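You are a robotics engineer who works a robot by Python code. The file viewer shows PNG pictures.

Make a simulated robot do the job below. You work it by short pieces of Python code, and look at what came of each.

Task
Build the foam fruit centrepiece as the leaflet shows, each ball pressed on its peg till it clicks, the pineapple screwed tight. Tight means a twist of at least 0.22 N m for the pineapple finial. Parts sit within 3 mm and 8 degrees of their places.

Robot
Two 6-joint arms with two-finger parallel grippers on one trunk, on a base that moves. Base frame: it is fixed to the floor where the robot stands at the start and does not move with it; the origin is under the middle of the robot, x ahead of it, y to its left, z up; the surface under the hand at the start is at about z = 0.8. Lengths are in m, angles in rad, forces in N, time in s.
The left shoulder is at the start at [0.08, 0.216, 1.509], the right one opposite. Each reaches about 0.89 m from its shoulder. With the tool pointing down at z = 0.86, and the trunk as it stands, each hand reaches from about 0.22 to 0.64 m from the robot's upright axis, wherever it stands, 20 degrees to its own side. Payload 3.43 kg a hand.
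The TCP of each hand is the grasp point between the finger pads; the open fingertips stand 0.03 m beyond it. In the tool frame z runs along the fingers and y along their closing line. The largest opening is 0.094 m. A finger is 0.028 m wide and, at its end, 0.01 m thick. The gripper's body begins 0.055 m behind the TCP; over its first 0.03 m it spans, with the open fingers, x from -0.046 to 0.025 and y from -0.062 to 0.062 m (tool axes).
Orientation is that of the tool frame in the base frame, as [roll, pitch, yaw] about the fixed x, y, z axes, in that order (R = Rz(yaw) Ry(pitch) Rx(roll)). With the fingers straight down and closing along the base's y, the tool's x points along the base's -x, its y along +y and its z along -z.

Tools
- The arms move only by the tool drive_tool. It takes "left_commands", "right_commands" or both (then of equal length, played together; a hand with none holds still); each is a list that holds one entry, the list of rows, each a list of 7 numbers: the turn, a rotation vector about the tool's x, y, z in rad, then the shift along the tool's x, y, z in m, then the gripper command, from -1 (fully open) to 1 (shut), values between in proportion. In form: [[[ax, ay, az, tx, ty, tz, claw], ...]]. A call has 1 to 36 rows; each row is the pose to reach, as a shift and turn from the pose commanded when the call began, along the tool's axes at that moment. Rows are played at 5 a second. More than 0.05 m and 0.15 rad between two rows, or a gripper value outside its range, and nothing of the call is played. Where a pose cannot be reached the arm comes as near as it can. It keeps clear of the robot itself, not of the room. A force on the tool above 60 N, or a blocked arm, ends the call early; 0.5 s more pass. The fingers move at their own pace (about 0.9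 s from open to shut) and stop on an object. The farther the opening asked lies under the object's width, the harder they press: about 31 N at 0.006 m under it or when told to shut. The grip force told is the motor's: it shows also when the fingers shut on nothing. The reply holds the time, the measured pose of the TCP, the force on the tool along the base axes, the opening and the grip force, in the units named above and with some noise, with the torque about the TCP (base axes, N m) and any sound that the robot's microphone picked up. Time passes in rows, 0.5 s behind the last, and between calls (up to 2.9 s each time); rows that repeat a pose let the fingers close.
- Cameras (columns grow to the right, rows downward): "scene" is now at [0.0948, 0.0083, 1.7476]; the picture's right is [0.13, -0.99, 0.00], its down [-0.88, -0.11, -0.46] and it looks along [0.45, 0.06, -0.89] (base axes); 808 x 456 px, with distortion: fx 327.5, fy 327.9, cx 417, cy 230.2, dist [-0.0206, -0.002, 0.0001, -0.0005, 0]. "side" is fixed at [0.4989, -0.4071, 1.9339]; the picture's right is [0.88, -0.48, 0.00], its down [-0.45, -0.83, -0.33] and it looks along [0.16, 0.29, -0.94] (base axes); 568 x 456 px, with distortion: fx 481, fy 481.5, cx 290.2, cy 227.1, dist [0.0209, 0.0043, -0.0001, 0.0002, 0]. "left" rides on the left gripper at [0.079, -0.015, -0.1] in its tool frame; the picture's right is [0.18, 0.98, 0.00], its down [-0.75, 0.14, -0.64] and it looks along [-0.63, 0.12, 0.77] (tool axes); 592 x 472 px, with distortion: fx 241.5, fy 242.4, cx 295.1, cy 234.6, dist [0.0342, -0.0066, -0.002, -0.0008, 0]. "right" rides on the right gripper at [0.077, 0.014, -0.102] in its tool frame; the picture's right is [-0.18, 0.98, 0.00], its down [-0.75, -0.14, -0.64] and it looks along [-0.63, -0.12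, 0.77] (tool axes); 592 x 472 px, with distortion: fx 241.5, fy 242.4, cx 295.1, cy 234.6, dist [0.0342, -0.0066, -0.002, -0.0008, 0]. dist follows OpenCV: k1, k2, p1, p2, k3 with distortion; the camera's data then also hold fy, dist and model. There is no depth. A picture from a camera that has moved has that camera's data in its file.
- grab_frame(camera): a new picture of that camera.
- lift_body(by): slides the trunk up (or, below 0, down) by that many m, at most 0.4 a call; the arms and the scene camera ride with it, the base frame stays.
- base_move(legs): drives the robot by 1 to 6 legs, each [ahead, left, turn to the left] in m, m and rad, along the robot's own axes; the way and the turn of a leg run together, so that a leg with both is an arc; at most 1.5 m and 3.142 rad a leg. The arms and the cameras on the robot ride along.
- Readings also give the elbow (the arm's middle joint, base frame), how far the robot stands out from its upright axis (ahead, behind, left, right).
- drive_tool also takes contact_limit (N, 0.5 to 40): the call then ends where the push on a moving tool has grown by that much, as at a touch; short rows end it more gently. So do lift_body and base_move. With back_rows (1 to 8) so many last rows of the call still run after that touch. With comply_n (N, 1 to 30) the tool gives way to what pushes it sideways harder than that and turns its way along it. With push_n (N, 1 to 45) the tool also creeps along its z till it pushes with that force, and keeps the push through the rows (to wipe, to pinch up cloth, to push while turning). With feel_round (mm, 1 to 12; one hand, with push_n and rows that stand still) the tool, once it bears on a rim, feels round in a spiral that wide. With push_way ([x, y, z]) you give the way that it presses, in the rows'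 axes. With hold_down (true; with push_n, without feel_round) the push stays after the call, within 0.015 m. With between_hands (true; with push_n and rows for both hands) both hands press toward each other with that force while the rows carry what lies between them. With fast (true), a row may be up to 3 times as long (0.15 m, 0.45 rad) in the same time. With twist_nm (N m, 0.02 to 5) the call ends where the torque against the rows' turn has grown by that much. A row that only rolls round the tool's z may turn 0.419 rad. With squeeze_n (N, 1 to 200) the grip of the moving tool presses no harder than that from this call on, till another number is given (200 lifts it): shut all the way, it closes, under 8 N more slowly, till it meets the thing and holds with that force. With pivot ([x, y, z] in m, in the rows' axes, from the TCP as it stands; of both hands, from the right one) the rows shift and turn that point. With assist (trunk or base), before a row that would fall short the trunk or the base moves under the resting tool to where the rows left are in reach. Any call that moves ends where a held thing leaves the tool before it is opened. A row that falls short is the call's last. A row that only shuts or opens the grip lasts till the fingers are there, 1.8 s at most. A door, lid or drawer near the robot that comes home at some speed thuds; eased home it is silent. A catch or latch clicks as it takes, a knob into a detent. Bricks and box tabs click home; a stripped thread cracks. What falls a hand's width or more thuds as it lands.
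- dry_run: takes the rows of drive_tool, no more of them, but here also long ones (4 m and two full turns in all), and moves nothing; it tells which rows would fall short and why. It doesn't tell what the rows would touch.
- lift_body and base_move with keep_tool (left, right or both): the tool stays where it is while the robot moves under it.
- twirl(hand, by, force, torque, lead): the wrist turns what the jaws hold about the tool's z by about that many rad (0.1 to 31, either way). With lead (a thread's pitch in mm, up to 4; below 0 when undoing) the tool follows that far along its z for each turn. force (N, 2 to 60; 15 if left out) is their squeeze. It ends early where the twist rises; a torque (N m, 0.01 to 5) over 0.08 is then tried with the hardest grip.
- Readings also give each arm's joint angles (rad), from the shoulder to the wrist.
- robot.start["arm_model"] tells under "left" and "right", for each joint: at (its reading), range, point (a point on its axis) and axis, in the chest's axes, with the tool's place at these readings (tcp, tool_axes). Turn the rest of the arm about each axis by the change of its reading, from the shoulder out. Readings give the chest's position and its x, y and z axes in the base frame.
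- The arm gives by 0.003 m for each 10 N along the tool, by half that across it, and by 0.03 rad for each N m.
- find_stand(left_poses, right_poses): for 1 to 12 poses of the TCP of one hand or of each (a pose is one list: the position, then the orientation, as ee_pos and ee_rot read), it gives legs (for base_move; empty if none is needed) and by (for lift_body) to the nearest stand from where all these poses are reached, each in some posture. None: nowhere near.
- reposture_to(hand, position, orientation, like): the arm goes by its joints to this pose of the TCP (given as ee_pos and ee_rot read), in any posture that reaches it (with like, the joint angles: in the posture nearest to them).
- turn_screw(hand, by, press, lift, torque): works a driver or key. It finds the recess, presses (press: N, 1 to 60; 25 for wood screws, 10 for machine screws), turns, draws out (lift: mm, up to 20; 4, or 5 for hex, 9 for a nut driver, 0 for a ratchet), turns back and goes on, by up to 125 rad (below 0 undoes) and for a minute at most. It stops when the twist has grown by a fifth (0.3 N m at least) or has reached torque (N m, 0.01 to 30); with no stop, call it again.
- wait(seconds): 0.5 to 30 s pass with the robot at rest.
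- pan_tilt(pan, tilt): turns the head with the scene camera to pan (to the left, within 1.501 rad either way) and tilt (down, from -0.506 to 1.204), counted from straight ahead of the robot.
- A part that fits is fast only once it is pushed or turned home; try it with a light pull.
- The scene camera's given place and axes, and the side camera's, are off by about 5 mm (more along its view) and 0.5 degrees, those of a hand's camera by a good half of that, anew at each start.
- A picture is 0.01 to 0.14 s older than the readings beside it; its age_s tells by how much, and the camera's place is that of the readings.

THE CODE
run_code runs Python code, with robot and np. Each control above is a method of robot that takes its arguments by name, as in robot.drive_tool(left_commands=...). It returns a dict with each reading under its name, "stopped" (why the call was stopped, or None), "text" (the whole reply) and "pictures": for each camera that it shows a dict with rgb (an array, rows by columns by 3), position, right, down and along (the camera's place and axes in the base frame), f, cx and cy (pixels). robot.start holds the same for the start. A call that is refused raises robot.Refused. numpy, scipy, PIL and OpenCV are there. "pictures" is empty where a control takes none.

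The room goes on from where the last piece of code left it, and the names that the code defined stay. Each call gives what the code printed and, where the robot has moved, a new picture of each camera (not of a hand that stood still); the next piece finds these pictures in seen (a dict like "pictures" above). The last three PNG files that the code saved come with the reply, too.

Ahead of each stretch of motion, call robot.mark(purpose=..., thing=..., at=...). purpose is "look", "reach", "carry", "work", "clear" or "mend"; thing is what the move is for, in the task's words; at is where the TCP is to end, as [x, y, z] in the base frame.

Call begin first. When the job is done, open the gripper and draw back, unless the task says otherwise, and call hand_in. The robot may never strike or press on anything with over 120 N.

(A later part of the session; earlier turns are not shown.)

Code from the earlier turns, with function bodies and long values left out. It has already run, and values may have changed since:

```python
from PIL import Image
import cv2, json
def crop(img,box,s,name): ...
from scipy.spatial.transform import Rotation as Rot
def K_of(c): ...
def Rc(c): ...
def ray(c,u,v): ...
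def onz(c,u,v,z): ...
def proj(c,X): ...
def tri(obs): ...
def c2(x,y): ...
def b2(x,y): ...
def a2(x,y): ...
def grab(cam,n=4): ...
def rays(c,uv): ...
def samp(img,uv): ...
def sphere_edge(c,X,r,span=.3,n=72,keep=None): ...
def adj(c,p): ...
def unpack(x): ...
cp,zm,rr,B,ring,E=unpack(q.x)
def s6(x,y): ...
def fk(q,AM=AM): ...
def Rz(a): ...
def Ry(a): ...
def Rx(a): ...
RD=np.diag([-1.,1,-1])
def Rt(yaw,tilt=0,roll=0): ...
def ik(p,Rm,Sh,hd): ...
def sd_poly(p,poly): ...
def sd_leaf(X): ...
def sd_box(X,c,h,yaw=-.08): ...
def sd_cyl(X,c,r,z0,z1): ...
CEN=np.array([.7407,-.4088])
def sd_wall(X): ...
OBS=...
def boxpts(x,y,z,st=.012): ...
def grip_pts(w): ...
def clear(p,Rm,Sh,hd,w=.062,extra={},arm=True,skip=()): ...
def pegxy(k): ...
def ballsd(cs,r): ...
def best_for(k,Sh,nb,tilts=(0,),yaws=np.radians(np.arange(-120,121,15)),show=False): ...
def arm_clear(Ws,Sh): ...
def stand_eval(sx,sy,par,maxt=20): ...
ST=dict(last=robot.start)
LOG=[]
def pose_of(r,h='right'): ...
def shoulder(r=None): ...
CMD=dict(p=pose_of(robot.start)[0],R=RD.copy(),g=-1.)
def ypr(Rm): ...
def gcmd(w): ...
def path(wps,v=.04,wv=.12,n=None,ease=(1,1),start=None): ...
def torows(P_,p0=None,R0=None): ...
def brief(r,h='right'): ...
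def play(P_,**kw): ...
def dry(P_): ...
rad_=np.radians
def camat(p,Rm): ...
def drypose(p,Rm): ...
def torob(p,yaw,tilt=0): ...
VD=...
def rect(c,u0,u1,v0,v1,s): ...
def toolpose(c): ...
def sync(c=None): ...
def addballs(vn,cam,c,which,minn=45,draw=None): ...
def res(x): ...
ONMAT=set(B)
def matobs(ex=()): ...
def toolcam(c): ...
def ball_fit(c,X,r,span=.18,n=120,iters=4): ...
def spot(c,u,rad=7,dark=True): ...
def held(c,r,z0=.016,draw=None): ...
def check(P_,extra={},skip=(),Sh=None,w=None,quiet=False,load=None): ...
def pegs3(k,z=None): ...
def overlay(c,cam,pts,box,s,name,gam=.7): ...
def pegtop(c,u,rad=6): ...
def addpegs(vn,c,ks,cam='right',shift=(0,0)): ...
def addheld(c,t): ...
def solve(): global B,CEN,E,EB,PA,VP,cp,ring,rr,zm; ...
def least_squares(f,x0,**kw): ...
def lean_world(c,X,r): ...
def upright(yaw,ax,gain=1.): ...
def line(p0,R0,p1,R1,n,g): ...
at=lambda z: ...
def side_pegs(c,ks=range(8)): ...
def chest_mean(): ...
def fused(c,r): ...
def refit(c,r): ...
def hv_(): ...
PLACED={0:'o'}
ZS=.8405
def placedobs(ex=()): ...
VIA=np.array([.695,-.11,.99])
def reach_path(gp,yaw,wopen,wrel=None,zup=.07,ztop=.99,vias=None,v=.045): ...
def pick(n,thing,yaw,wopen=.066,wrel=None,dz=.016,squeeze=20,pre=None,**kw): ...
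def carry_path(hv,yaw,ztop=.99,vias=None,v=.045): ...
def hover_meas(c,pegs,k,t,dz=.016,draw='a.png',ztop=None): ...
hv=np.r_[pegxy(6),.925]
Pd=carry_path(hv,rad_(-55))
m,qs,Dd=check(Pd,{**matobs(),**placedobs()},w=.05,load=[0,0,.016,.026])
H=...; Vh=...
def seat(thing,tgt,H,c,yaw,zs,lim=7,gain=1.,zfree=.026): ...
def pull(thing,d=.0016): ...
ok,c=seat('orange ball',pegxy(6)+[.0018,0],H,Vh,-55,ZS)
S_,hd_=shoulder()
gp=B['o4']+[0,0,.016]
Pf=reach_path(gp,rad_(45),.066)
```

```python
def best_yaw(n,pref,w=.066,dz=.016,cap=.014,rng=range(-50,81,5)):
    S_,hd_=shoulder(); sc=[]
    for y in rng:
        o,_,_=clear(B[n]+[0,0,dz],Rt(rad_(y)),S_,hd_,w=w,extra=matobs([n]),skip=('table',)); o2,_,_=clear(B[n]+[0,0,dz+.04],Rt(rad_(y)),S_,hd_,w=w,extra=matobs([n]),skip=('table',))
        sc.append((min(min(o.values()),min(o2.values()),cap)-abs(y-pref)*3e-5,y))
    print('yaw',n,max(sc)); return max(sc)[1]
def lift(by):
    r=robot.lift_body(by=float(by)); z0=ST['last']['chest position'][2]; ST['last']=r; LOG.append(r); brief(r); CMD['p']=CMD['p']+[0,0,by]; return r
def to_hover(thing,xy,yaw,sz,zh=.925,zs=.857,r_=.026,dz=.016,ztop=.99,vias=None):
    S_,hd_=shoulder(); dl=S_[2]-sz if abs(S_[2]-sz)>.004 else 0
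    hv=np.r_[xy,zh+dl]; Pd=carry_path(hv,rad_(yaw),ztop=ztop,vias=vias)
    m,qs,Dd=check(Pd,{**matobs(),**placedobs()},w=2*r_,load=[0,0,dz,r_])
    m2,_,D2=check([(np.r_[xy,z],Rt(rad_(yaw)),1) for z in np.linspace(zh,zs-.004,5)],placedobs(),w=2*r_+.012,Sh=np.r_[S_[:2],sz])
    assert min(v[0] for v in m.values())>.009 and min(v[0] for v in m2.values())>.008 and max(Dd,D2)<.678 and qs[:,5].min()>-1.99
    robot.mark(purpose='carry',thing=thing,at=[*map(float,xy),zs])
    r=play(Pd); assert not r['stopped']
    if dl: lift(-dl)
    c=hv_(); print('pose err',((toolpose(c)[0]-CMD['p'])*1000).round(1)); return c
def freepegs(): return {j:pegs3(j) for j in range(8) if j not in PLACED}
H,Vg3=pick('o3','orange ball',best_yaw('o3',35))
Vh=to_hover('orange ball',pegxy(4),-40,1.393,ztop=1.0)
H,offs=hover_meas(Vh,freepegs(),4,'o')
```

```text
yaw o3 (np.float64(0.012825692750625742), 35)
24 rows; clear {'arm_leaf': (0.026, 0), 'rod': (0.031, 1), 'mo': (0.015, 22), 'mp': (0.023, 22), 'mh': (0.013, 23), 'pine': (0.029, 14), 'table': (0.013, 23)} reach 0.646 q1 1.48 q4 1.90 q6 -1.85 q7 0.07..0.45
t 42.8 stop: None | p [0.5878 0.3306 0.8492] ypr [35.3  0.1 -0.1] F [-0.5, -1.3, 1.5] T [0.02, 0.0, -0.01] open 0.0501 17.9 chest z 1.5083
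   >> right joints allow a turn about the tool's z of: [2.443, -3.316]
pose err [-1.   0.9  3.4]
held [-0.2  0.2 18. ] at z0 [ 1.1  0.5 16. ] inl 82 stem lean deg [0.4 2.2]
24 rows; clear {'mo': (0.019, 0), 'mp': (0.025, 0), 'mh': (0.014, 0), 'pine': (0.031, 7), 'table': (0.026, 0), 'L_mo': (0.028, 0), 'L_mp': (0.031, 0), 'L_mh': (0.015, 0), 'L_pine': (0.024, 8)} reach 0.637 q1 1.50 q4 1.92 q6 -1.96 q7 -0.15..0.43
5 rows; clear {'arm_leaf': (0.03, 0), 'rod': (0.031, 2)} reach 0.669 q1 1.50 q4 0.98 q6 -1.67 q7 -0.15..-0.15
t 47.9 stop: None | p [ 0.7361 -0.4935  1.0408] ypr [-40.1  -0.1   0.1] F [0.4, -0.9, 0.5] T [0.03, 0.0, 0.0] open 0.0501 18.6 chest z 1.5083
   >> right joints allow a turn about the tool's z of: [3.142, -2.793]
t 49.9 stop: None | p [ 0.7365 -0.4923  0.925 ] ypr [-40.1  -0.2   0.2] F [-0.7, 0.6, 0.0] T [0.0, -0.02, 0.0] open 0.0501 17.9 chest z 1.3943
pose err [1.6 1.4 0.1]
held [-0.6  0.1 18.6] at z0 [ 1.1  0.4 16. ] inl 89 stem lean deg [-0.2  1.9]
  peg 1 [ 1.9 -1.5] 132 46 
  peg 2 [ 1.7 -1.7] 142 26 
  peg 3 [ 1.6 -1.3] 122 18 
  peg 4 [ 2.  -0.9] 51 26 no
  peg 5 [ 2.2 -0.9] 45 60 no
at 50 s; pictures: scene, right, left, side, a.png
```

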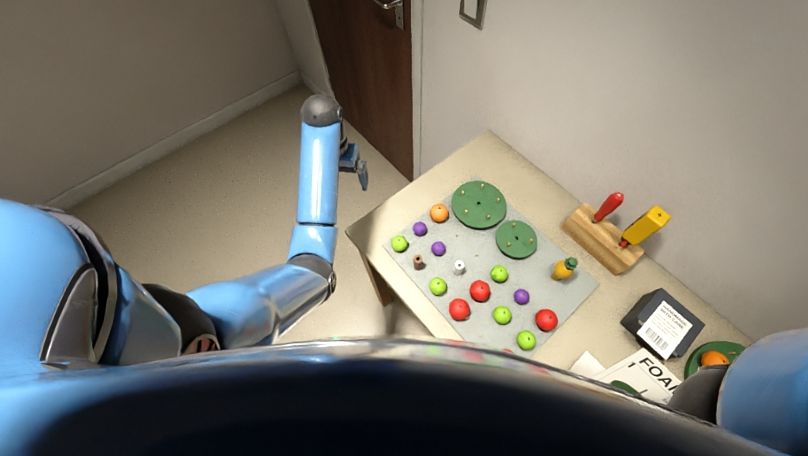

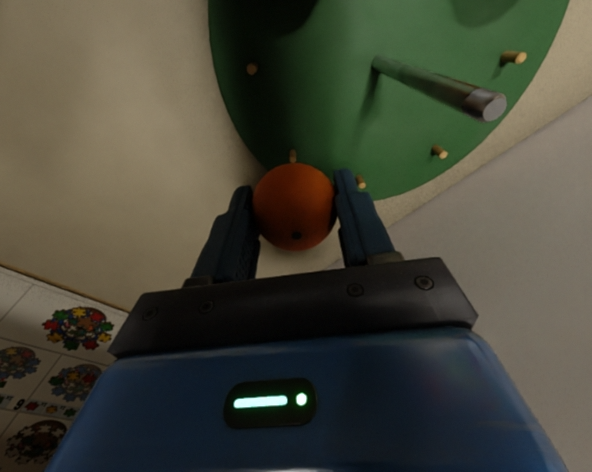

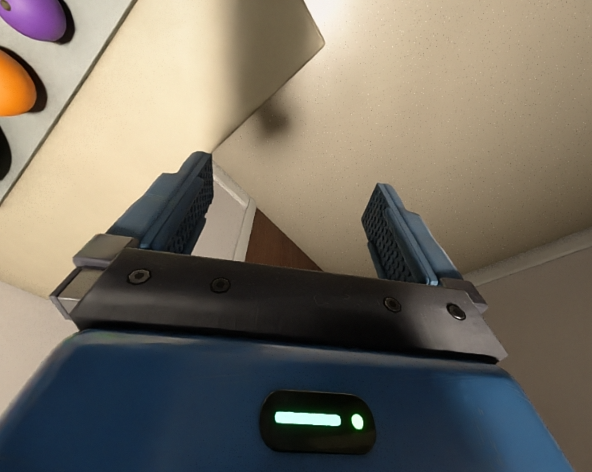

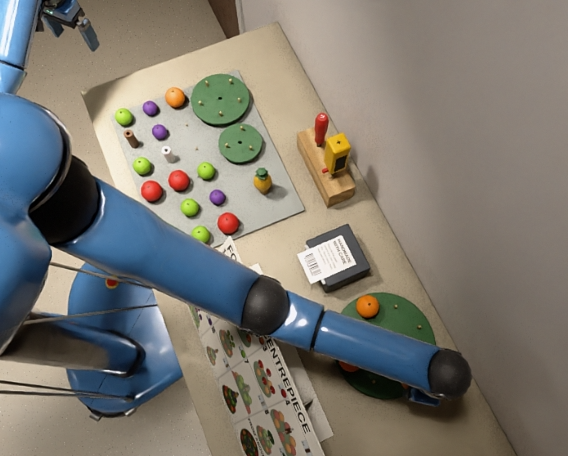

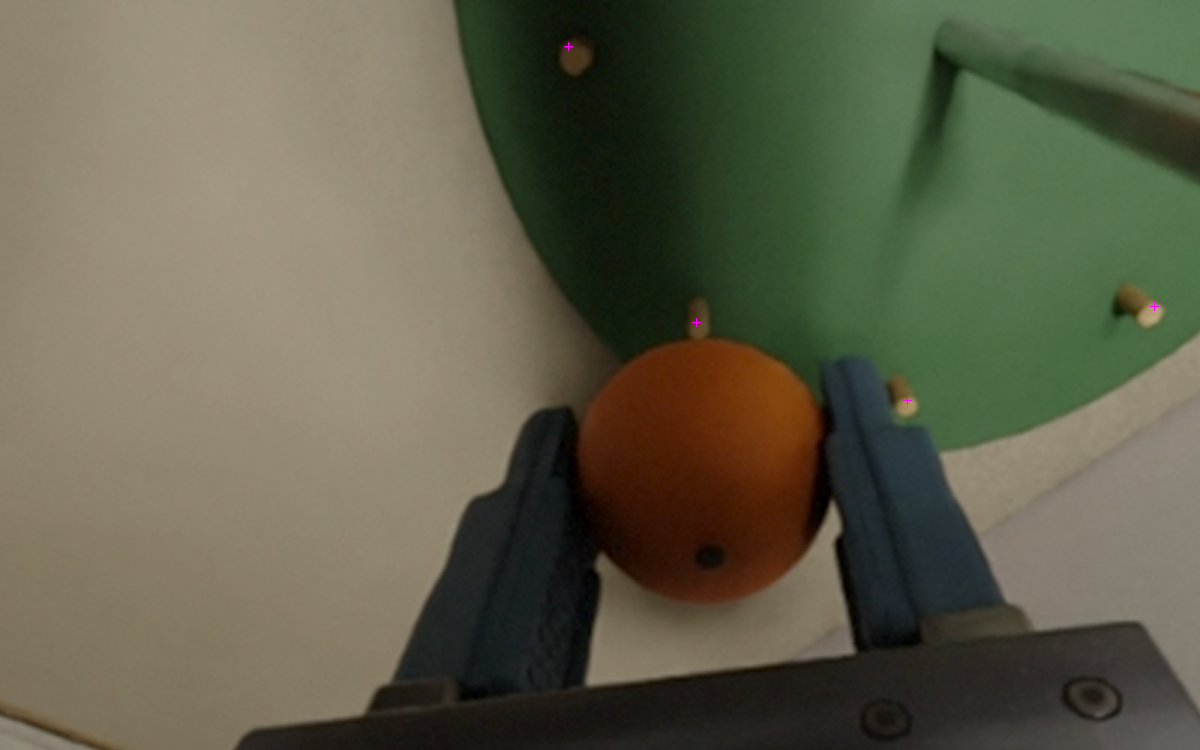

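```python
ok,c=seat('orange ball',pegxy(4)+[.0019,-.0011],H,Vh,-40,ZS)
if ok: print('pull',pull('orange ball'))
ROD=[(adj(Vh,cp['right']),494.5,106.5)]
print(tri(ROD+[(adj(VD,cp['side']),320+607/8-.5,280+457/8-.5)]))
crop(Vh['rgb'],(440,60,540,140),8,'a.png')
```

```text
t 51.1 stop: None | p [ 0.7349 -0.4954  0.8851] ypr [-40.1   0.3   1.8] F [-0.3, 0.0, 1.0] T [-0.01, 0.04, 0.05] open 0.0501 17.4 chest z 1.3942
   >> right joints allow a turn about the tool's z of: [3.142, -2.793]
t 53.6 stop: stopped in row 8 (right hand): the force on the tool changed by as much as was asked; the commanded pose now lies on the row's line, as far along as the tool got | p [ 0.735  -0.4958  0.8596] ypr [-40.    0.4   2. ] F [-1.3, 1.7, 1.9] T [0.06, 0.03, 0.01] open 0.0501 18.1 chest z 1.3934
   >> right joints allow a turn about the tool's z of: [3.142, -2.793] | heard: snap | stopped in row 8 (right hand): the force on the tool changed by as much as was asked; the commanded pose now lies on the row's line, as far along as the tool got
ball at [ 0.7355 -0.4956  0.8408] want [ 0.7361 -0.4955  0.8405]
t 54.6 stop: None | p [ 0.7351 -0.4958  0.8596] ypr [-40.    0.4   2. ] F [-0.3, -0.3, -1.1] T [0.04, -0.06, 0.1] open 0.0501 18.7 chest z 1.3933
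   >> right joints allow a turn about the tool's z of: [3.142, -2.793]
pull -1.1
(array([ 0.7409, -0.4072,  0.9498]), [array([ 1.2, -2.4]), array([0.3, 0.1])])
at 55 s; pictures: scene, right, side, a.png
```

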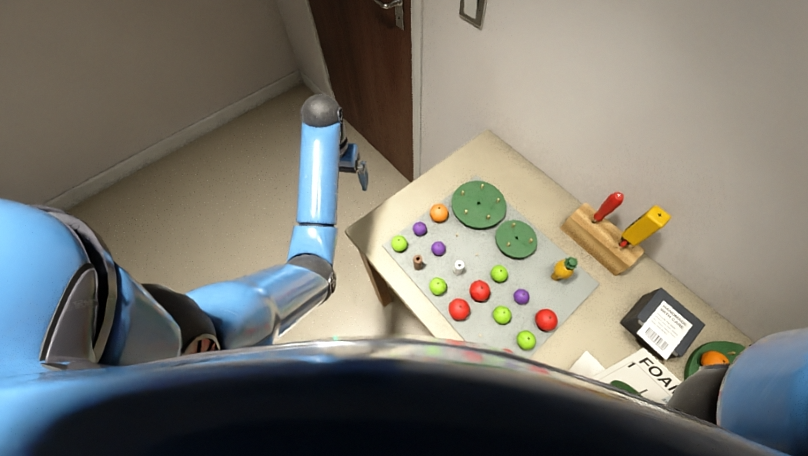

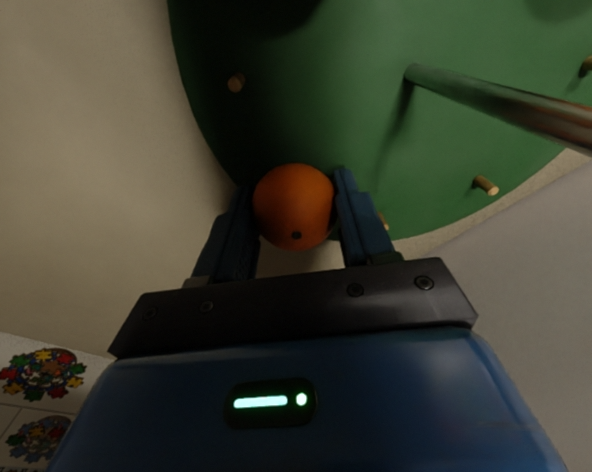

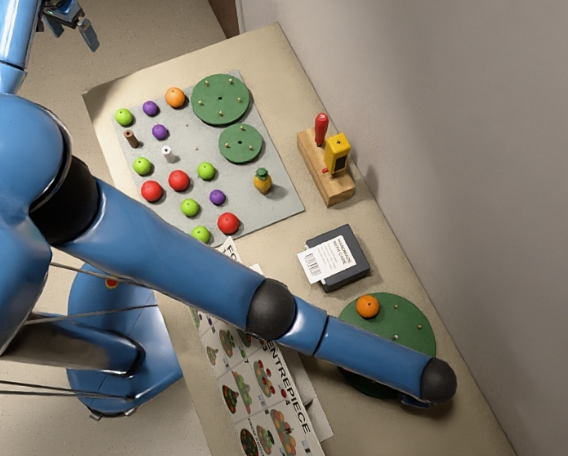

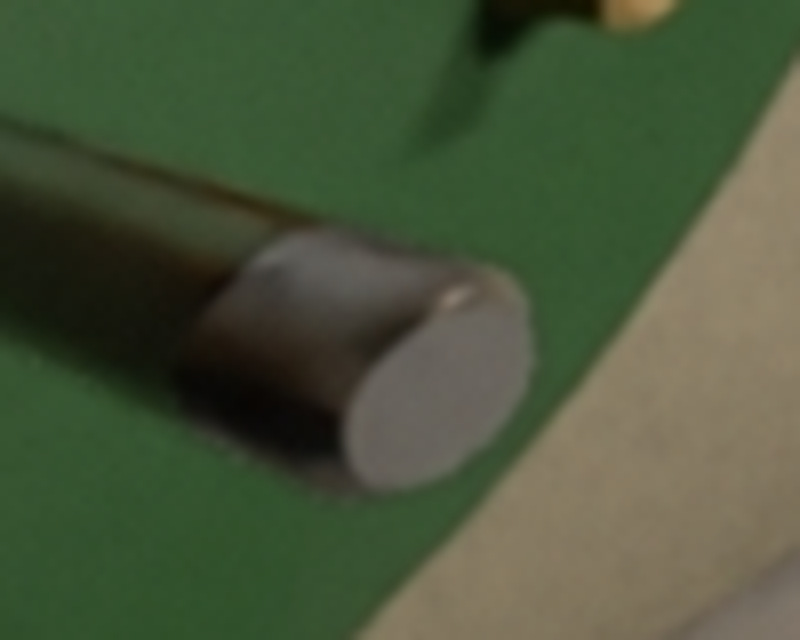

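```python
def pull(thing,d=.0017):
    up=CMD['p']+[0,0,d+np.clip(ST['last']['right_force'][2],-1,3)*.0004]; robot.mark(purpose='work',thing=thing,at=up.tolist())
    r=play([(up,CMD['R'],1.)]*3); return r['right_force'][2]
def release_lift(thing,w,sz):
    by=sz-ST['last']['chest position'][2]
    robot.mark(purpose='clear',thing=thing,at=(CMD['p']+[0,0,by]).tolist())
    play([(CMD['p'],CMD['R'],gcmd(w))]); lift(by)
def reach_path(gp,yaw,wopen,wrel=None,zup=.07,ztop=.99,vias=None,v=.045,up=.05):
    p0=CMD['p']; y0=ypr(CMD['R']); g1=gcmd(wrel or wopen); g2=gcmd(wopen); isopen=CMD['g']<.9
    if isopen: g1=CMD['g']
    w=[(p0+[0,0,up],y0,g1)] if up else []
    if vias is None:
        vias=[np.r_[(p0[:2]*.62+VIA[:2]*.38),max(ztop-.01,p0[2]+up+.005)],np.r_[VIA[:2],min(ztop,1.0)]]
        vias.append(np.r_[(VIA[:2]*.45+gp[:2]*.55),.975])
    pts=[p0+[0,0,up]]+list(vias)+[gp+[0,0,zup]]; s=np.r_[0,np.cumsum(np.linalg.norm(np.diff(pts,axis=0),axis=1))]; s/=s[-1]
    for p_,t in zip(pts[1:],s[1:]): w.append((p_,y0*(1-t)+np.array([yaw,0,0])*t,g1+(g2-g1)*t))
    w.append((gp,yaw,g2))
    return ([] if isopen else [(p0,CMD['R'],g1)])+path(w,v=v,start=(p0,CMD['R'],g1))
PLACED[4]='o'; ST['lastpeg']=4
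release_lift('orange ball',.066,1.468)
y=best_yaw('o4',35)
Pf=reach_path(B['o4']+[0,0,.016],rad_(y),.066,ztop=1.01,up=.05); check(Pf,{**matobs(['o4']),**placedobs()}); dry(Pf)
```

```text
t 56.0 stop: None | p [ 0.7351 -0.4957  0.8594] ypr [-40.    0.3   2.1] F [0.2, 0.4, -0.9] T [0.03, -0.01, 0.01] open 0.0662 0.1 chest z 1.3933
   >> right joints allow a turn about the tool's z of: [3.142, -2.793]
t 57.5 stop: None | p [ 0.7349 -0.4953  0.9333] ypr [-40.    0.3   2.1] F [-0.4, 0.3, 0.9] T [-0.01, -0.01, -0.02] open 0.0662 0.0 chest z 1.4694
yaw o4 (0.01295, 0)
27 rows; clear {'arm_leaf': (0.04, 7), 'rod': (0.02, 2), 'mh': (0.017, 26), 'pine': (0.035, 15), 'table': (0.013, 26)} reach 0.673 q1 1.51 q4 2.02 q6 -1.99 q7 -0.17..1.09
dry: every row is in reach
at 57 s; pictures: scene, right, left, side
```

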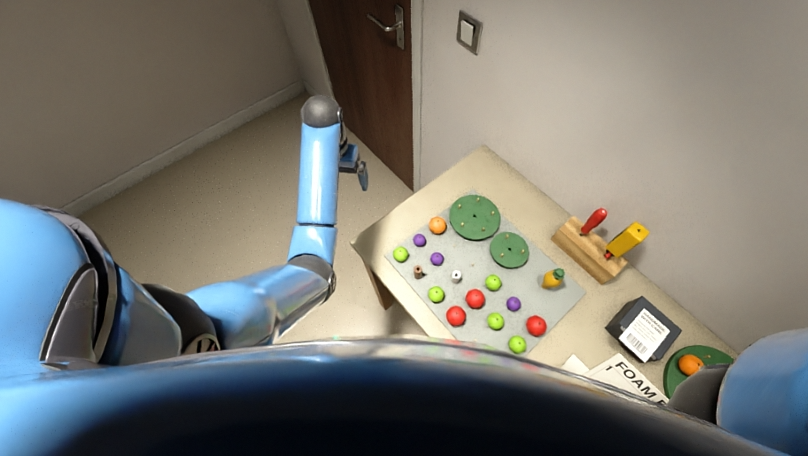

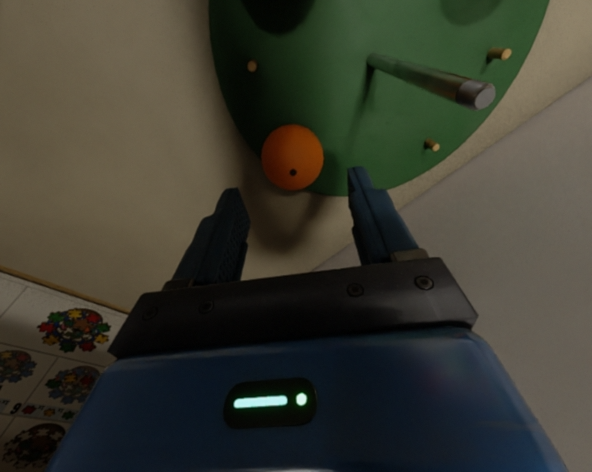

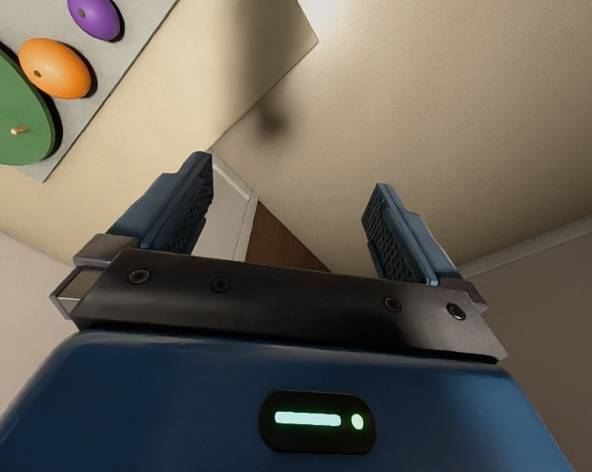

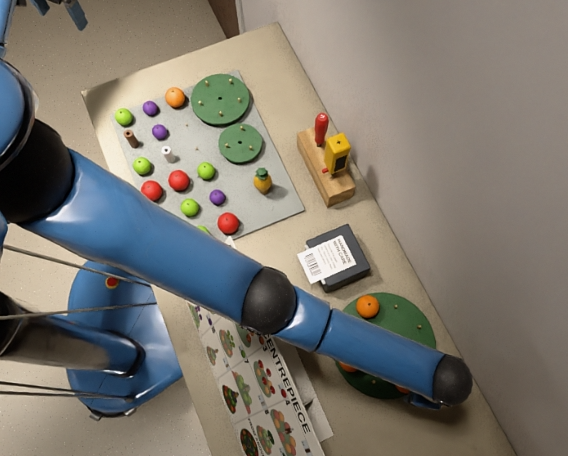

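```python
def reach_path(gp,yaw,wopen,wrel=None,zup=.07,ztop=.99,vias=None,v=.045,up=.05):
    p0=CMD['p']; y0=ypr(CMD['R']); g1=gcmd(wrel or wopen); g2=gcmd(wopen); isopen=CMD['g']<.9; ye=np.array((list(np.atleast_1d(yaw))+[0,0])[:3])
    if isopen: g1=CMD['g']
    w=[(p0+[0,0,up],y0,g1)] if up else []
    if vias is None:
        vias=[np.r_[(p0[:2]*.62+VIA[:2]*.38),max(ztop-.01,p0[2]+up+.005)],np.r_[VIA[:2],min(ztop,1.0)]]
        vias.append(np.r_[(VIA[:2]*.45+gp[:2]*.55),.975])
    pts=[p0+[0,0,up]]+list(vias)+[gp+[0,0,zup]]; s=np.r_[0,np.cumsum(np.linalg.norm(np.diff(pts,axis=0),axis=1))]; s/=s[-1]
    for p_,t in zip(pts[1:],s[1:]): w.append((p_,y0*(1-t)+ye*t,g1+(g2-g1)*t))
    w.append((gp,ye,g2))
    return ([] if isopen else [(p0,CMD['R'],g1)])+path(w,v=v,start=(p0,CMD['R'],g1))
def pick(n,thing,yaw,tilt=0,wopen=.066,wrel=None,dz=.016,squeeze=20,go=True,**kw):
    a=(rad_(yaw),rad_(tilt)); gp=B[n]-dz*Rt(*a)[:,2]+[0,0,-.001]; Pf=reach_path(gp,a,wopen,wrel,**kw)
    m,qs,Dd=check(Pf,{**matobs([n]),**placedobs([ST.get('lastpeg')])})
    if not go: return
    assert min(v[0] for v in m.values())>.004 and Dd<.679 and qs[:,5].min()>-2.0
    robot.mark(purpose='reach',thing=thing,at=gp.tolist())
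    r=play(Pf+[(gp,Pf[-1][1],Pf[-1][2]),(gp,Pf[-1][1],1.)],squeeze_n=squeeze); assert not r['stopped']; ONMAT.discard(n)
    c=hv_(); print('pose err',((toolpose(c)[0]-CMD['p'])*1000).round(1)); ST['tilt']=tilt; return held(c,rr[n[0]],dz),c
def held(c,r,z0=.016,draw=None):
    t=toolcam(c); d,al,pts,inl=ball_fit(t,np.array([0,0,z0]),r)
    X=t['position']+d*r/np.sin(al); Xz=t['position']+d*(z0-t['position'][2])/d[2]
    a0=toolpose(c)[1].T@np.array([0,0,1.])
    u=spot(t,proj(t,X+r*a0)[0]); o,dd=ray(t,*u); b=(X-o)@dd; h=b*b-((X-o)@(X-o)-r*r); ax=(o+dd*(b-np.sqrt(max(h,0)))-X)/r
    print('held',(X*1000).round(1),'inl',inl.sum(),'stem lean deg',np.degrees((ax-a0)[:2]).round(1))
    if draw:
        im=cv2.resize((255*(c['rgb']/255.)**.7).astype(np.uint8),None,fx=4,fy=4,interpolation=cv2.INTER_CUBIC)
        for p_,k in zip(pts,inl): cv2.circle(im,tuple(np.round(p_*4+1.5).astype(int)),2,(0,255,255) if k else (255,0,0),-1)
        cv2.circle(im,tuple(np.round(u*4+1.5).astype(int)),2,(0,255,0),-1)
        Image.fromarray(im[400:1200,700:1700]).save(draw)
    return X,Xz,ax
def upright(yaw,ax,gain=1.):
    R0=Rt(yaw,rad_(ST.get('tilt',0))); a=R0@ax; a=a/np.linalg.norm(a); w=np.cross(a,[0,0,1]); return Rot.from_rotvec(w*gain).as_matrix()@R0
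def to_hover(thing,xy,yaw,sz,zh=.925,zs=.857,r_=.026,dz=.016,ztop=.99,vias=None,go=True,tilt=None):
    a=(rad_(yaw),rad_(ST.get('tilt',0) if tilt is None else tilt)); xy=xy-dz*Rt(*a)[:2,2]
    S_,hd_=shoulder(); dl=S_[2]-sz if abs(S_[2]-sz)>.004 else 0
    hv=np.r_[xy,zh+dl]; Pd=carry_path(hv,a,ztop=ztop,vias=vias)
    m,qs,Dd=check(Pd,{**matobs(),**placedobs()},w=2*r_,load=[0,0,dz,r_])
    m2,_,D2=check([(np.r_[xy,z],Rt(*a),1) for z in np.linspace(zh,zs-.004,5)],placedobs(),w=2*r_+.012,Sh=np.r_[S_[:2],sz])
    if not go: return
    assert min(v[0] for v in m.values())>.007 and min(v[0] for v in m2.values())>.007 and max(Dd,D2)<.678 and qs[:,5].min()>-2.0
    robot.mark(purpose='carry',thing=thing,at=[*map(float,xy),zs])
    r=play(Pd); assert not r['stopped']
    if dl: lift(-dl)
    c=hv_(); print('pose err',((toolpose(c)[0]-CMD['p'])*1000).round(1)); return c
H,Vg4=pick('o4','orange ball',5,tilt=10,ztop=1.01)
to_hover('orange ball',pegxy(2),-35,1.41,go=False)
```

```text
27 rows; clear {'arm_leaf': (0.041, 6), 'rod': (0.02, 2), 'mp': (0.043, 26), 'mh': (0.011, 25), 'pine': (0.035, 16), 'table': (0.01, 26)} reach 0.662 q1 1.51 q4 2.07 q6 -1.92 q7 -0.17..1.12
t 64.6 stop: None | p [0.5913 0.4067 0.8449] ypr [ 5.3 10.1 -0.4] F [0.4, -4.0, -0.2] T [-0.09, 0.0, -0.03] open 0.0496 18.2 chest z 1.4694
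   >> right joints allow a turn about the tool's z of: [1.745, -4.014]
pose err [-1.4  0.  -0.2]
held [-2.3  0.  14.3] inl 81 stem lean deg [0.6 1.1]
24 rows; clear {'arm_leaf': (0.038, 17), 'wall': (0.024, 23), 'rod': (0.043, 20), 'mp': (0.043, 0), 'mh': (0.014, 0), 'pine': (0.033, 10), 'table': (0.023, 0), 'L_wall': (0.037, 23), 'L_mp': (0.031, 0), 'L_mh': (0.022, 0), 'L_pine': (0.022, 10)} reach 0.652 q1 1.29 q4 2.09 q6 -1.81 q7 -0.03..1.11
5 rows; clear {'arm_leaf': (0.025, 0), 'wall': (0.024, 0), 'rod': (0.026, 4)} reach 0.659 q1 1.29 q4 1.07 q6 -1.50 q7 -0.03..-0.03
at 65 s; pictures: scene, right, side
```

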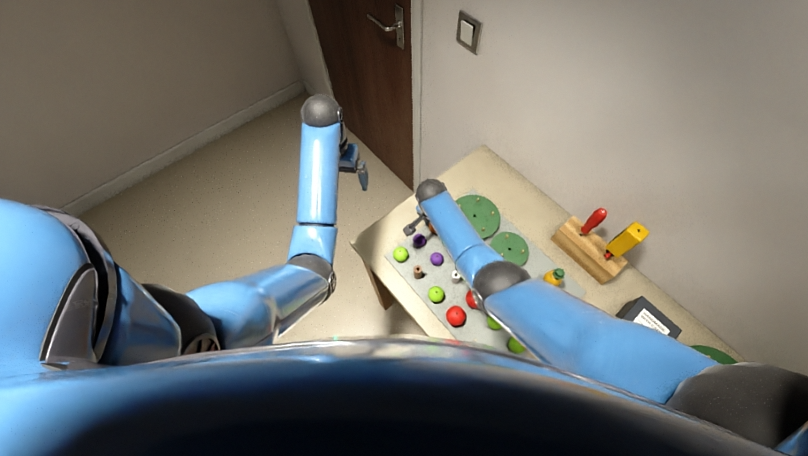

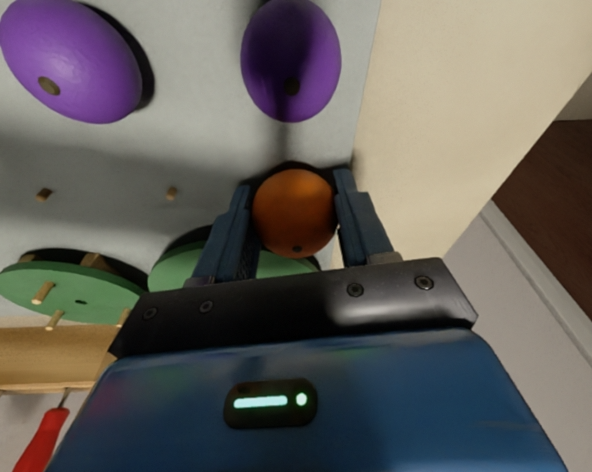

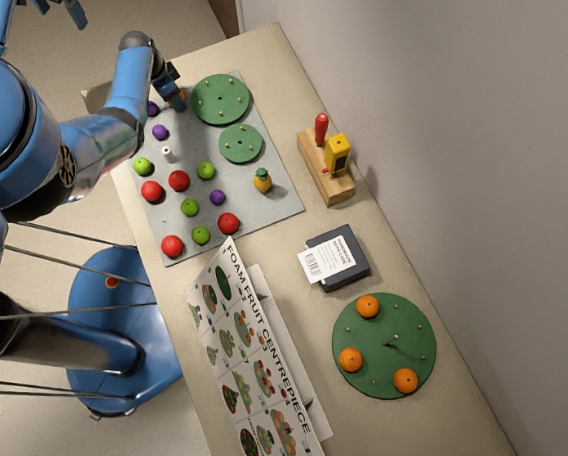

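```python
Vh=to_hover('orange ball',pegxy(2),-35,1.422)
H,offs=hover_meas(Vh,freepegs(),2,'o')
```

```text
24 rows; clear {'arm_leaf': (0.036, 17), 'wall': (0.024, 23), 'rod': (0.039, 20), 'mp': (0.043, 0), 'mh': (0.014, 0), 'pine': (0.034, 9), 'table': (0.023, 0), 'L_wall': (0.037, 23), 'L_mp': (0.031, 0), 'L_mh': (0.022, 0), 'L_pine': (0.023, 10)} reach 0.652 q1 1.29 q4 2.10 q6 -1.81 q7 -0.03..1.11
5 rows; clear {'arm_leaf': (0.038, 0), 'wall': (0.024, 0), 'rod': (0.026, 4)} reach 0.666 q1 1.29 q4 1.03 q6 -1.46 q7 -0.03..-0.03
t 69.9 stop: None | p [ 0.827  -0.4091  0.9713] ypr [-34.8  10.1   0.1] F [-0.9, 0.7, 0.1] T [-0.02, 0.03, 0.02] open 0.0494 17.7 chest z 1.4694
   >> right joints allow a turn about the tool's z of: [2.967, -2.967]
t 71.0 stop: None | p [ 0.8273 -0.4091  0.9223] ypr [-34.8  10.1   0.1] F [-0.2, -1.0, -0.6] T [-0.02, 0.01, 0.0] open 0.0494 18.0 chest z 1.4215
pose err [-0.   2.4 -1.8]
held [-2.6  0.2 14.6] inl 82 stem lean deg [1.  0.2]
  peg 1 [ 2.  -1.1] 105 49 
  peg 2 [ 1.8 -1.4] 111 26 
  peg 3 [ 2.2 -1.5] 106 17
at 71 s; pictures: scene, right, left, side, a.png
```

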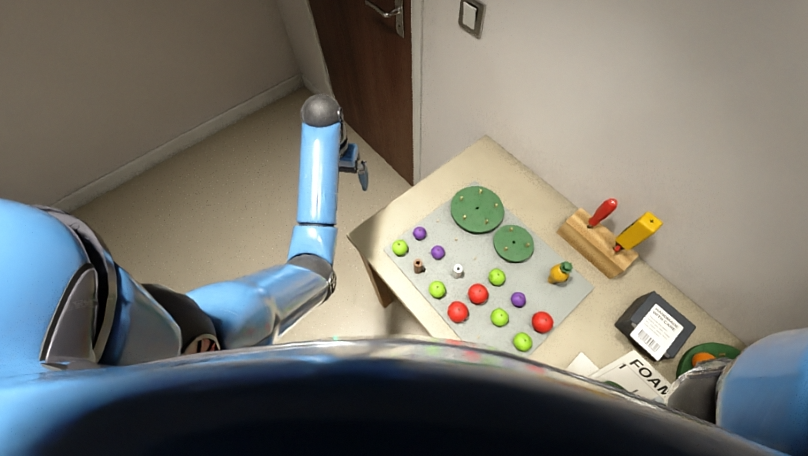

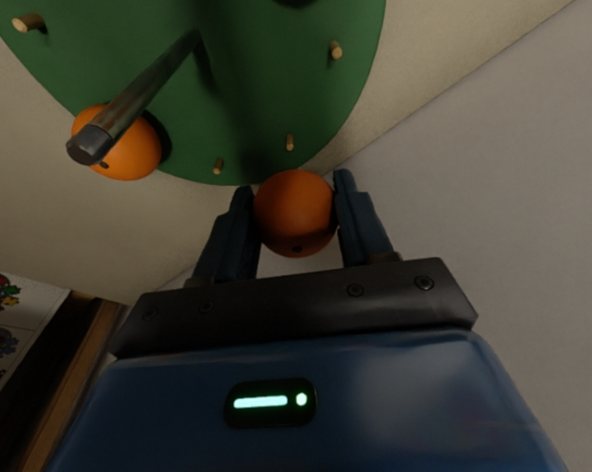

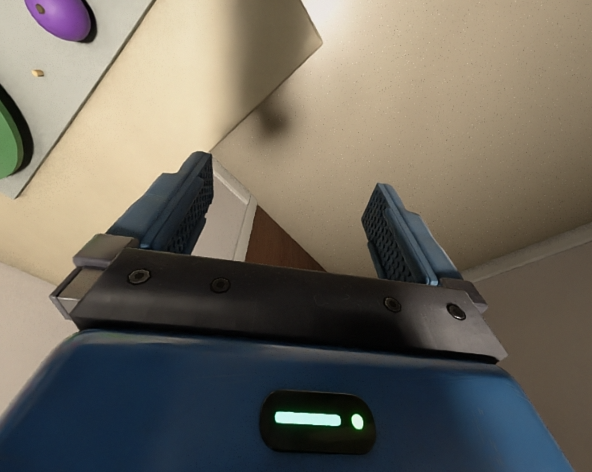

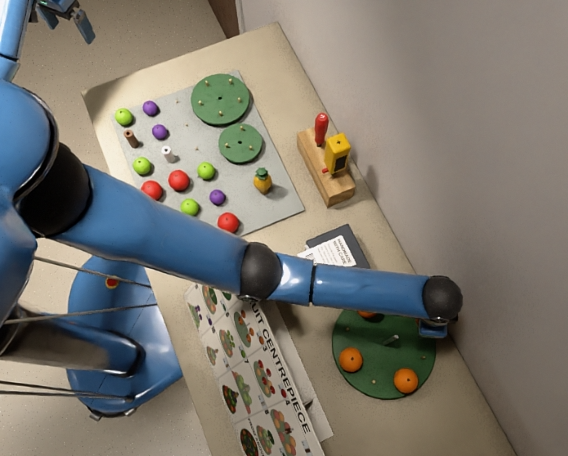

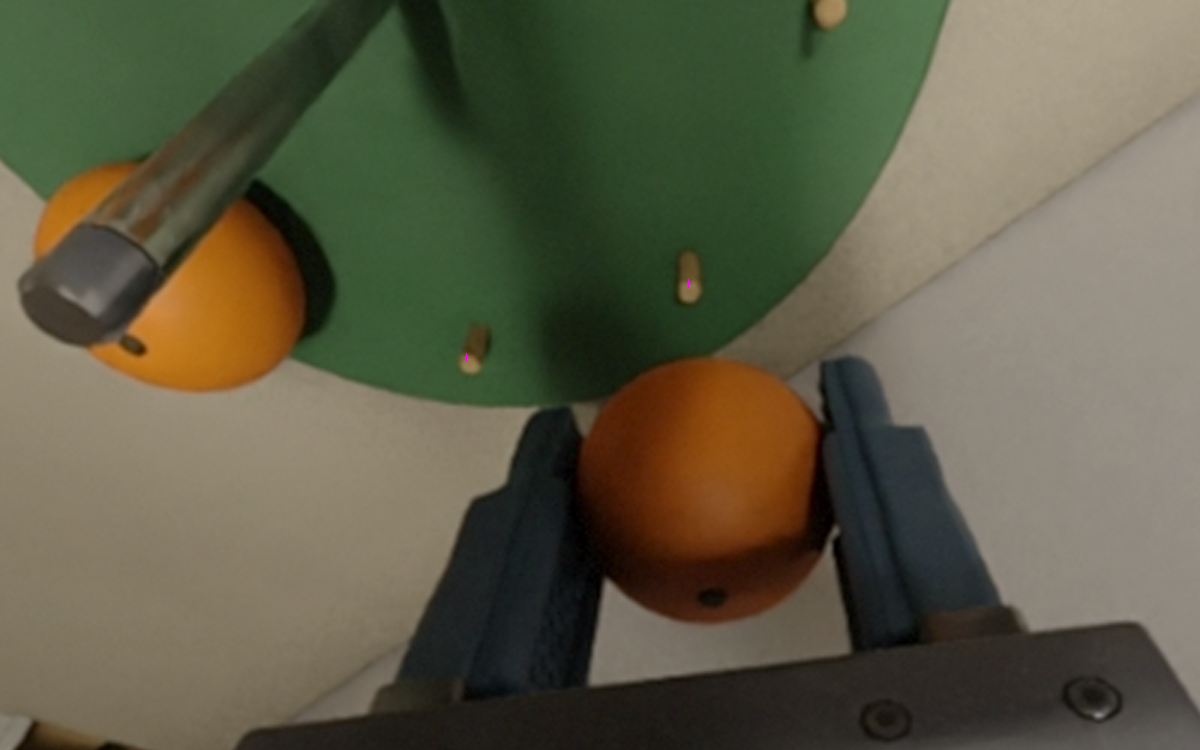

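```python
ROD.append((adj(Vh,cp['right']),60+70/3-.5,50+313/3-.5)); print(tri(ROD))
ok,c=seat('orange ball',pegxy(2)+[.0019,-.0013],H,Vh,-35,ZS)
if ok: print('pull',pull('orange ball'))
```

```text
(array([ 0.7425, -0.4074,  0.9485]), [array([0. , 1.1]), array([-0.7, -1.1])])
t 72.4 stop: None | p [ 0.8274 -0.4111  0.8779] ypr [-34.8   8.8   0.3] F [-0.5, 0.6, 0.1] T [-0.01, 0.03, 0.02] open 0.0494 18.2 chest z 1.4215
   >> right joints allow a turn about the tool's z of: [2.967, -2.967]
t 74.6 stop: stopped in row 8 (right hand): the force on the tool changed by as much as was asked; the commanded pose now lies on the row's line, as far along as the tool got | p [ 0.8266 -0.4111  0.8554] ypr [-34.8   9.3   0.3] F [-1.4, 0.1, 2.9] T [0.02, -0.04, -0.02] open 0.0494 18.1 chest z 1.4215
   >> right joints allow a turn about the tool's z of: [2.967, -2.967] | heard: snap | stopped in row 8 (right hand): the force on the tool changed by as much as was asked; the commanded pose now lies on the row's line, as far along as the tool got
ball at [ 0.8303 -0.4136  0.841 ] want [ 0.83   -0.4141  0.8405]
t 75.3 stop: None | p [ 0.8266 -0.4101  0.8552] ypr [-34.6   9.3   0.4] F [-2.5, -0.6, -3.5] T [0.02, -0.08, 0.1] open 0.0494 18.0 chest z 1.4218
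   >> right joints allow a turn about the tool's z of: [2.967, -2.967]
pull -3.5
at 75 s; pictures: scene, right, side
```

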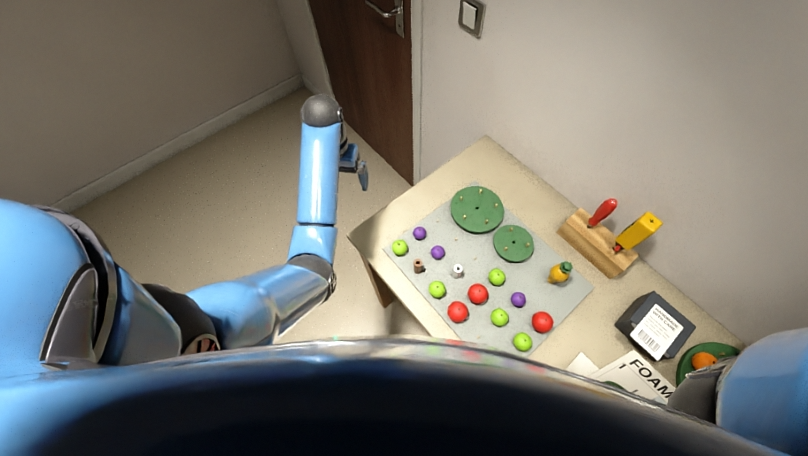

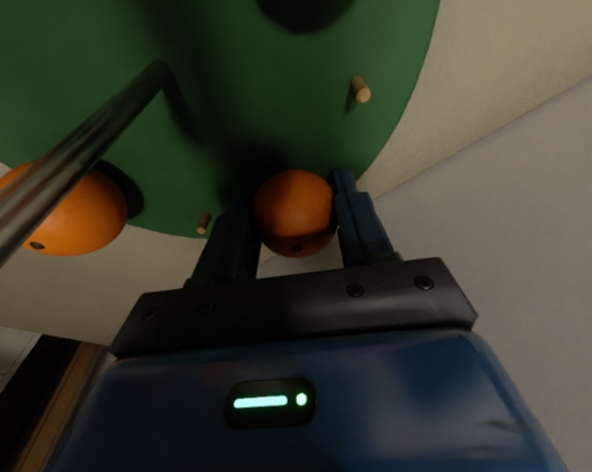

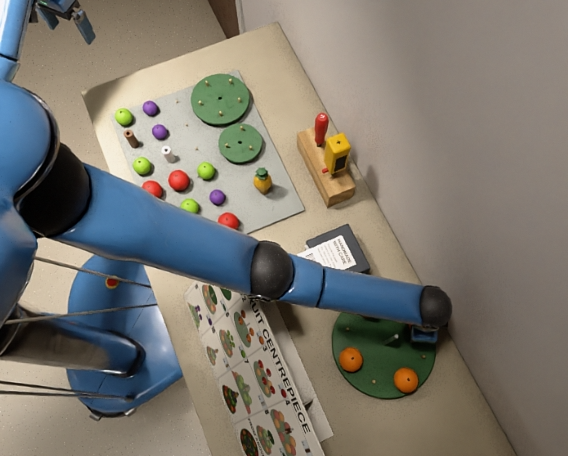

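```python
PLACED[2]='o'; ST['lastpeg']=2; CEN=CEN+[.0018,-.001]
OBS['rod']=lambda X:sd_cyl(X,CEN,.005,.8,.951)
release_lift('orange ball',.066,1.508)
gp=B['a2']; y=best_yaw('a2',10)
vias=[np.array([.79,-.31,.975]),np.array([.70,-.12,.985]),np.array([.615,-.025,.965])]
pick('a2','red apple ball',y,vias=vias,up=.015,go=False)
```

```text
t 76.1 stop: None | p [ 0.8279 -0.41    0.8571] ypr [-34.6   9.3   0.4] F [-0.2, 0.1, -0.5] T [0.02, -0.03, 0.02] open 0.0662 0.0 chest z 1.4209
   >> right joints allow a turn about the tool's z of: [2.967, -2.967]
t 77.7 stop: None | p [ 0.8273 -0.4108  0.9431] ypr [-34.6   9.3   0.4] F [0.9, -0.6, 1.0] T [0.03, 0.01, 0.01] open 0.0662 0.0 chest z 1.5095
yaw a2 (0.014, 10)
17 rows; clear {'leaf': (0.038, 9), 'wall': (0.023, 0), 'rod': (0.035, 2), 'ml': (0.036, 15), 'mp': (0.015, 16), 'table': (0.012, 16)} reach 0.660 q1 1.29 q4 2.02 q6 -1.77 q7 -0.08..0.19
at 78 s; pictures: scene, right, left, side
```

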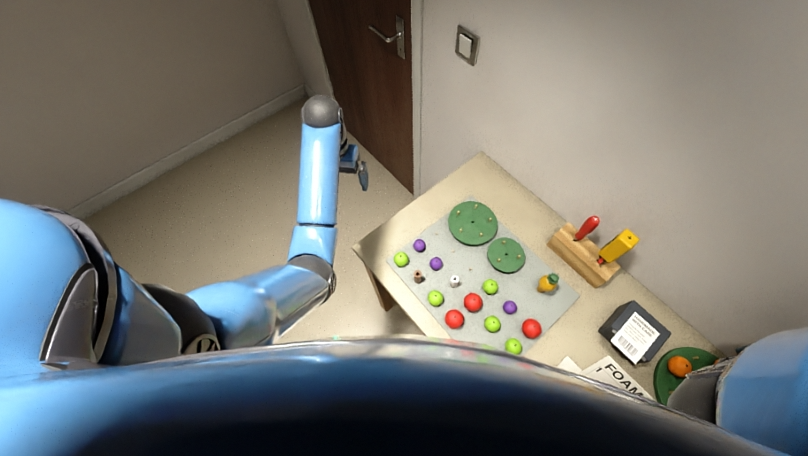

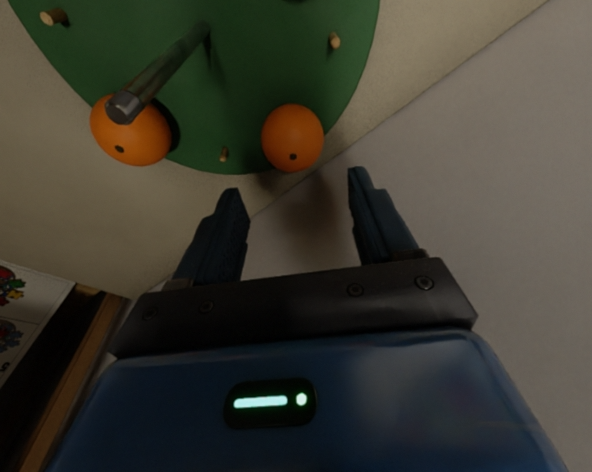

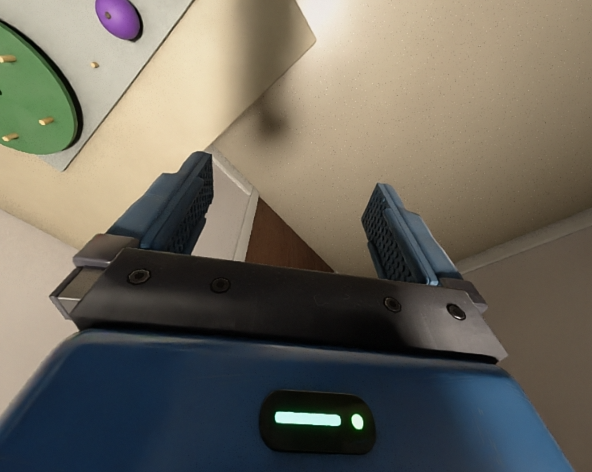

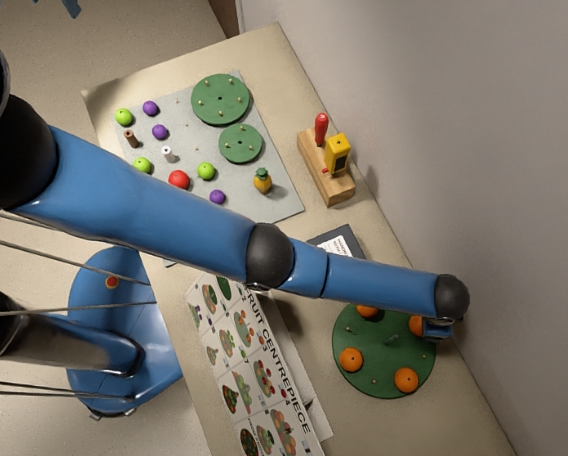

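```python
H,Vg5=pick('a2','red apple ball',20,vias=vias,up=.015)
Vh=to_hover('red apple ball',pegxy(1),-49,1.452,vias=[np.array([.615,-.025,.965]),np.array([.70,-.12,.985]),np.array([.78,-.28,.99])])
H,offs=hover_meas(Vh,freepegs(),1,'a')
```

```text
17 rows; clear {'leaf': (0.031, 9), 'wall': (0.023, 0), 'rod': (0.035, 2), 'ml': (0.03, 15), 'mp': (0.016, 16), 'table': (0.012, 16)} reach 0.660 q1 1.29 q4 2.02 q6 -1.77 q7 -0.15..0.01
t 82.6 stop: None | p [0.5612 0.0212 0.8428] ypr [20.1 -0.  -0.3] F [1.1, -3.1, 0.8] T [-0.07, -0.02, 0.03] open 0.0497 18.2 chest z 1.5095
   >> right joints allow a turn about the tool's z of: [2.967, -2.967]
pose err [ 0.6  1.9 -1.2]
held [ 1.7  0.1 13.3] inl 87 stem lean deg [0.  0.7]
17 rows; clear {'wall': (0.036, 16), 'ml': (0.03, 0), 'mp': (0.022, 0), 'table': (0.025, 0), 'L_ml': (0.026, 0), 'L_mp': (0.036, 0)} reach 0.630 q1 1.21 q4 2.00 q6 -1.82 q7 0.01..0.40
5 rows; clear {'wall': (0.036, 4), 'rod': (0.035, 0), 'placed': (0.023, 4)} reach 0.670 q1 1.21 q4 1.02 q6 -1.58 q7 0.29..0.29
t 86.4 stop: None | p [ 0.8099 -0.3479  0.9832] ypr [-48.8   0.1   0.2] F [-0.6, 0.3, 0.5] T [-0.01, 0.01, 0.03] open 0.0497 17.7 chest z 1.5095
   >> right joints allow a turn about the tool's z of: [2.618, -3.142]
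t 87.7 stop: None | p [ 0.8083 -0.3472  0.9249] ypr [-48.8   0.1   0.2] F [0.1, 0.0, 0.3] T [-0.05, -0.01, 0.0] open 0.0497 18.2 chest z 1.4505
pose err [-0.6  2.2 -0.3]
held [ 1.7  0.3 13. ] inl 82 stem lean deg [0.5 0.4]
  peg 1 [-0.4  1.9] 75 23 
  peg 3 [6.6 4.1] 3 10 no
  peg 5 [0.5 1.1] 153 16 
  peg 7 [0.3 0.6] 100 50
at 88 s; pictures: scene, right, left, side, a.png
```

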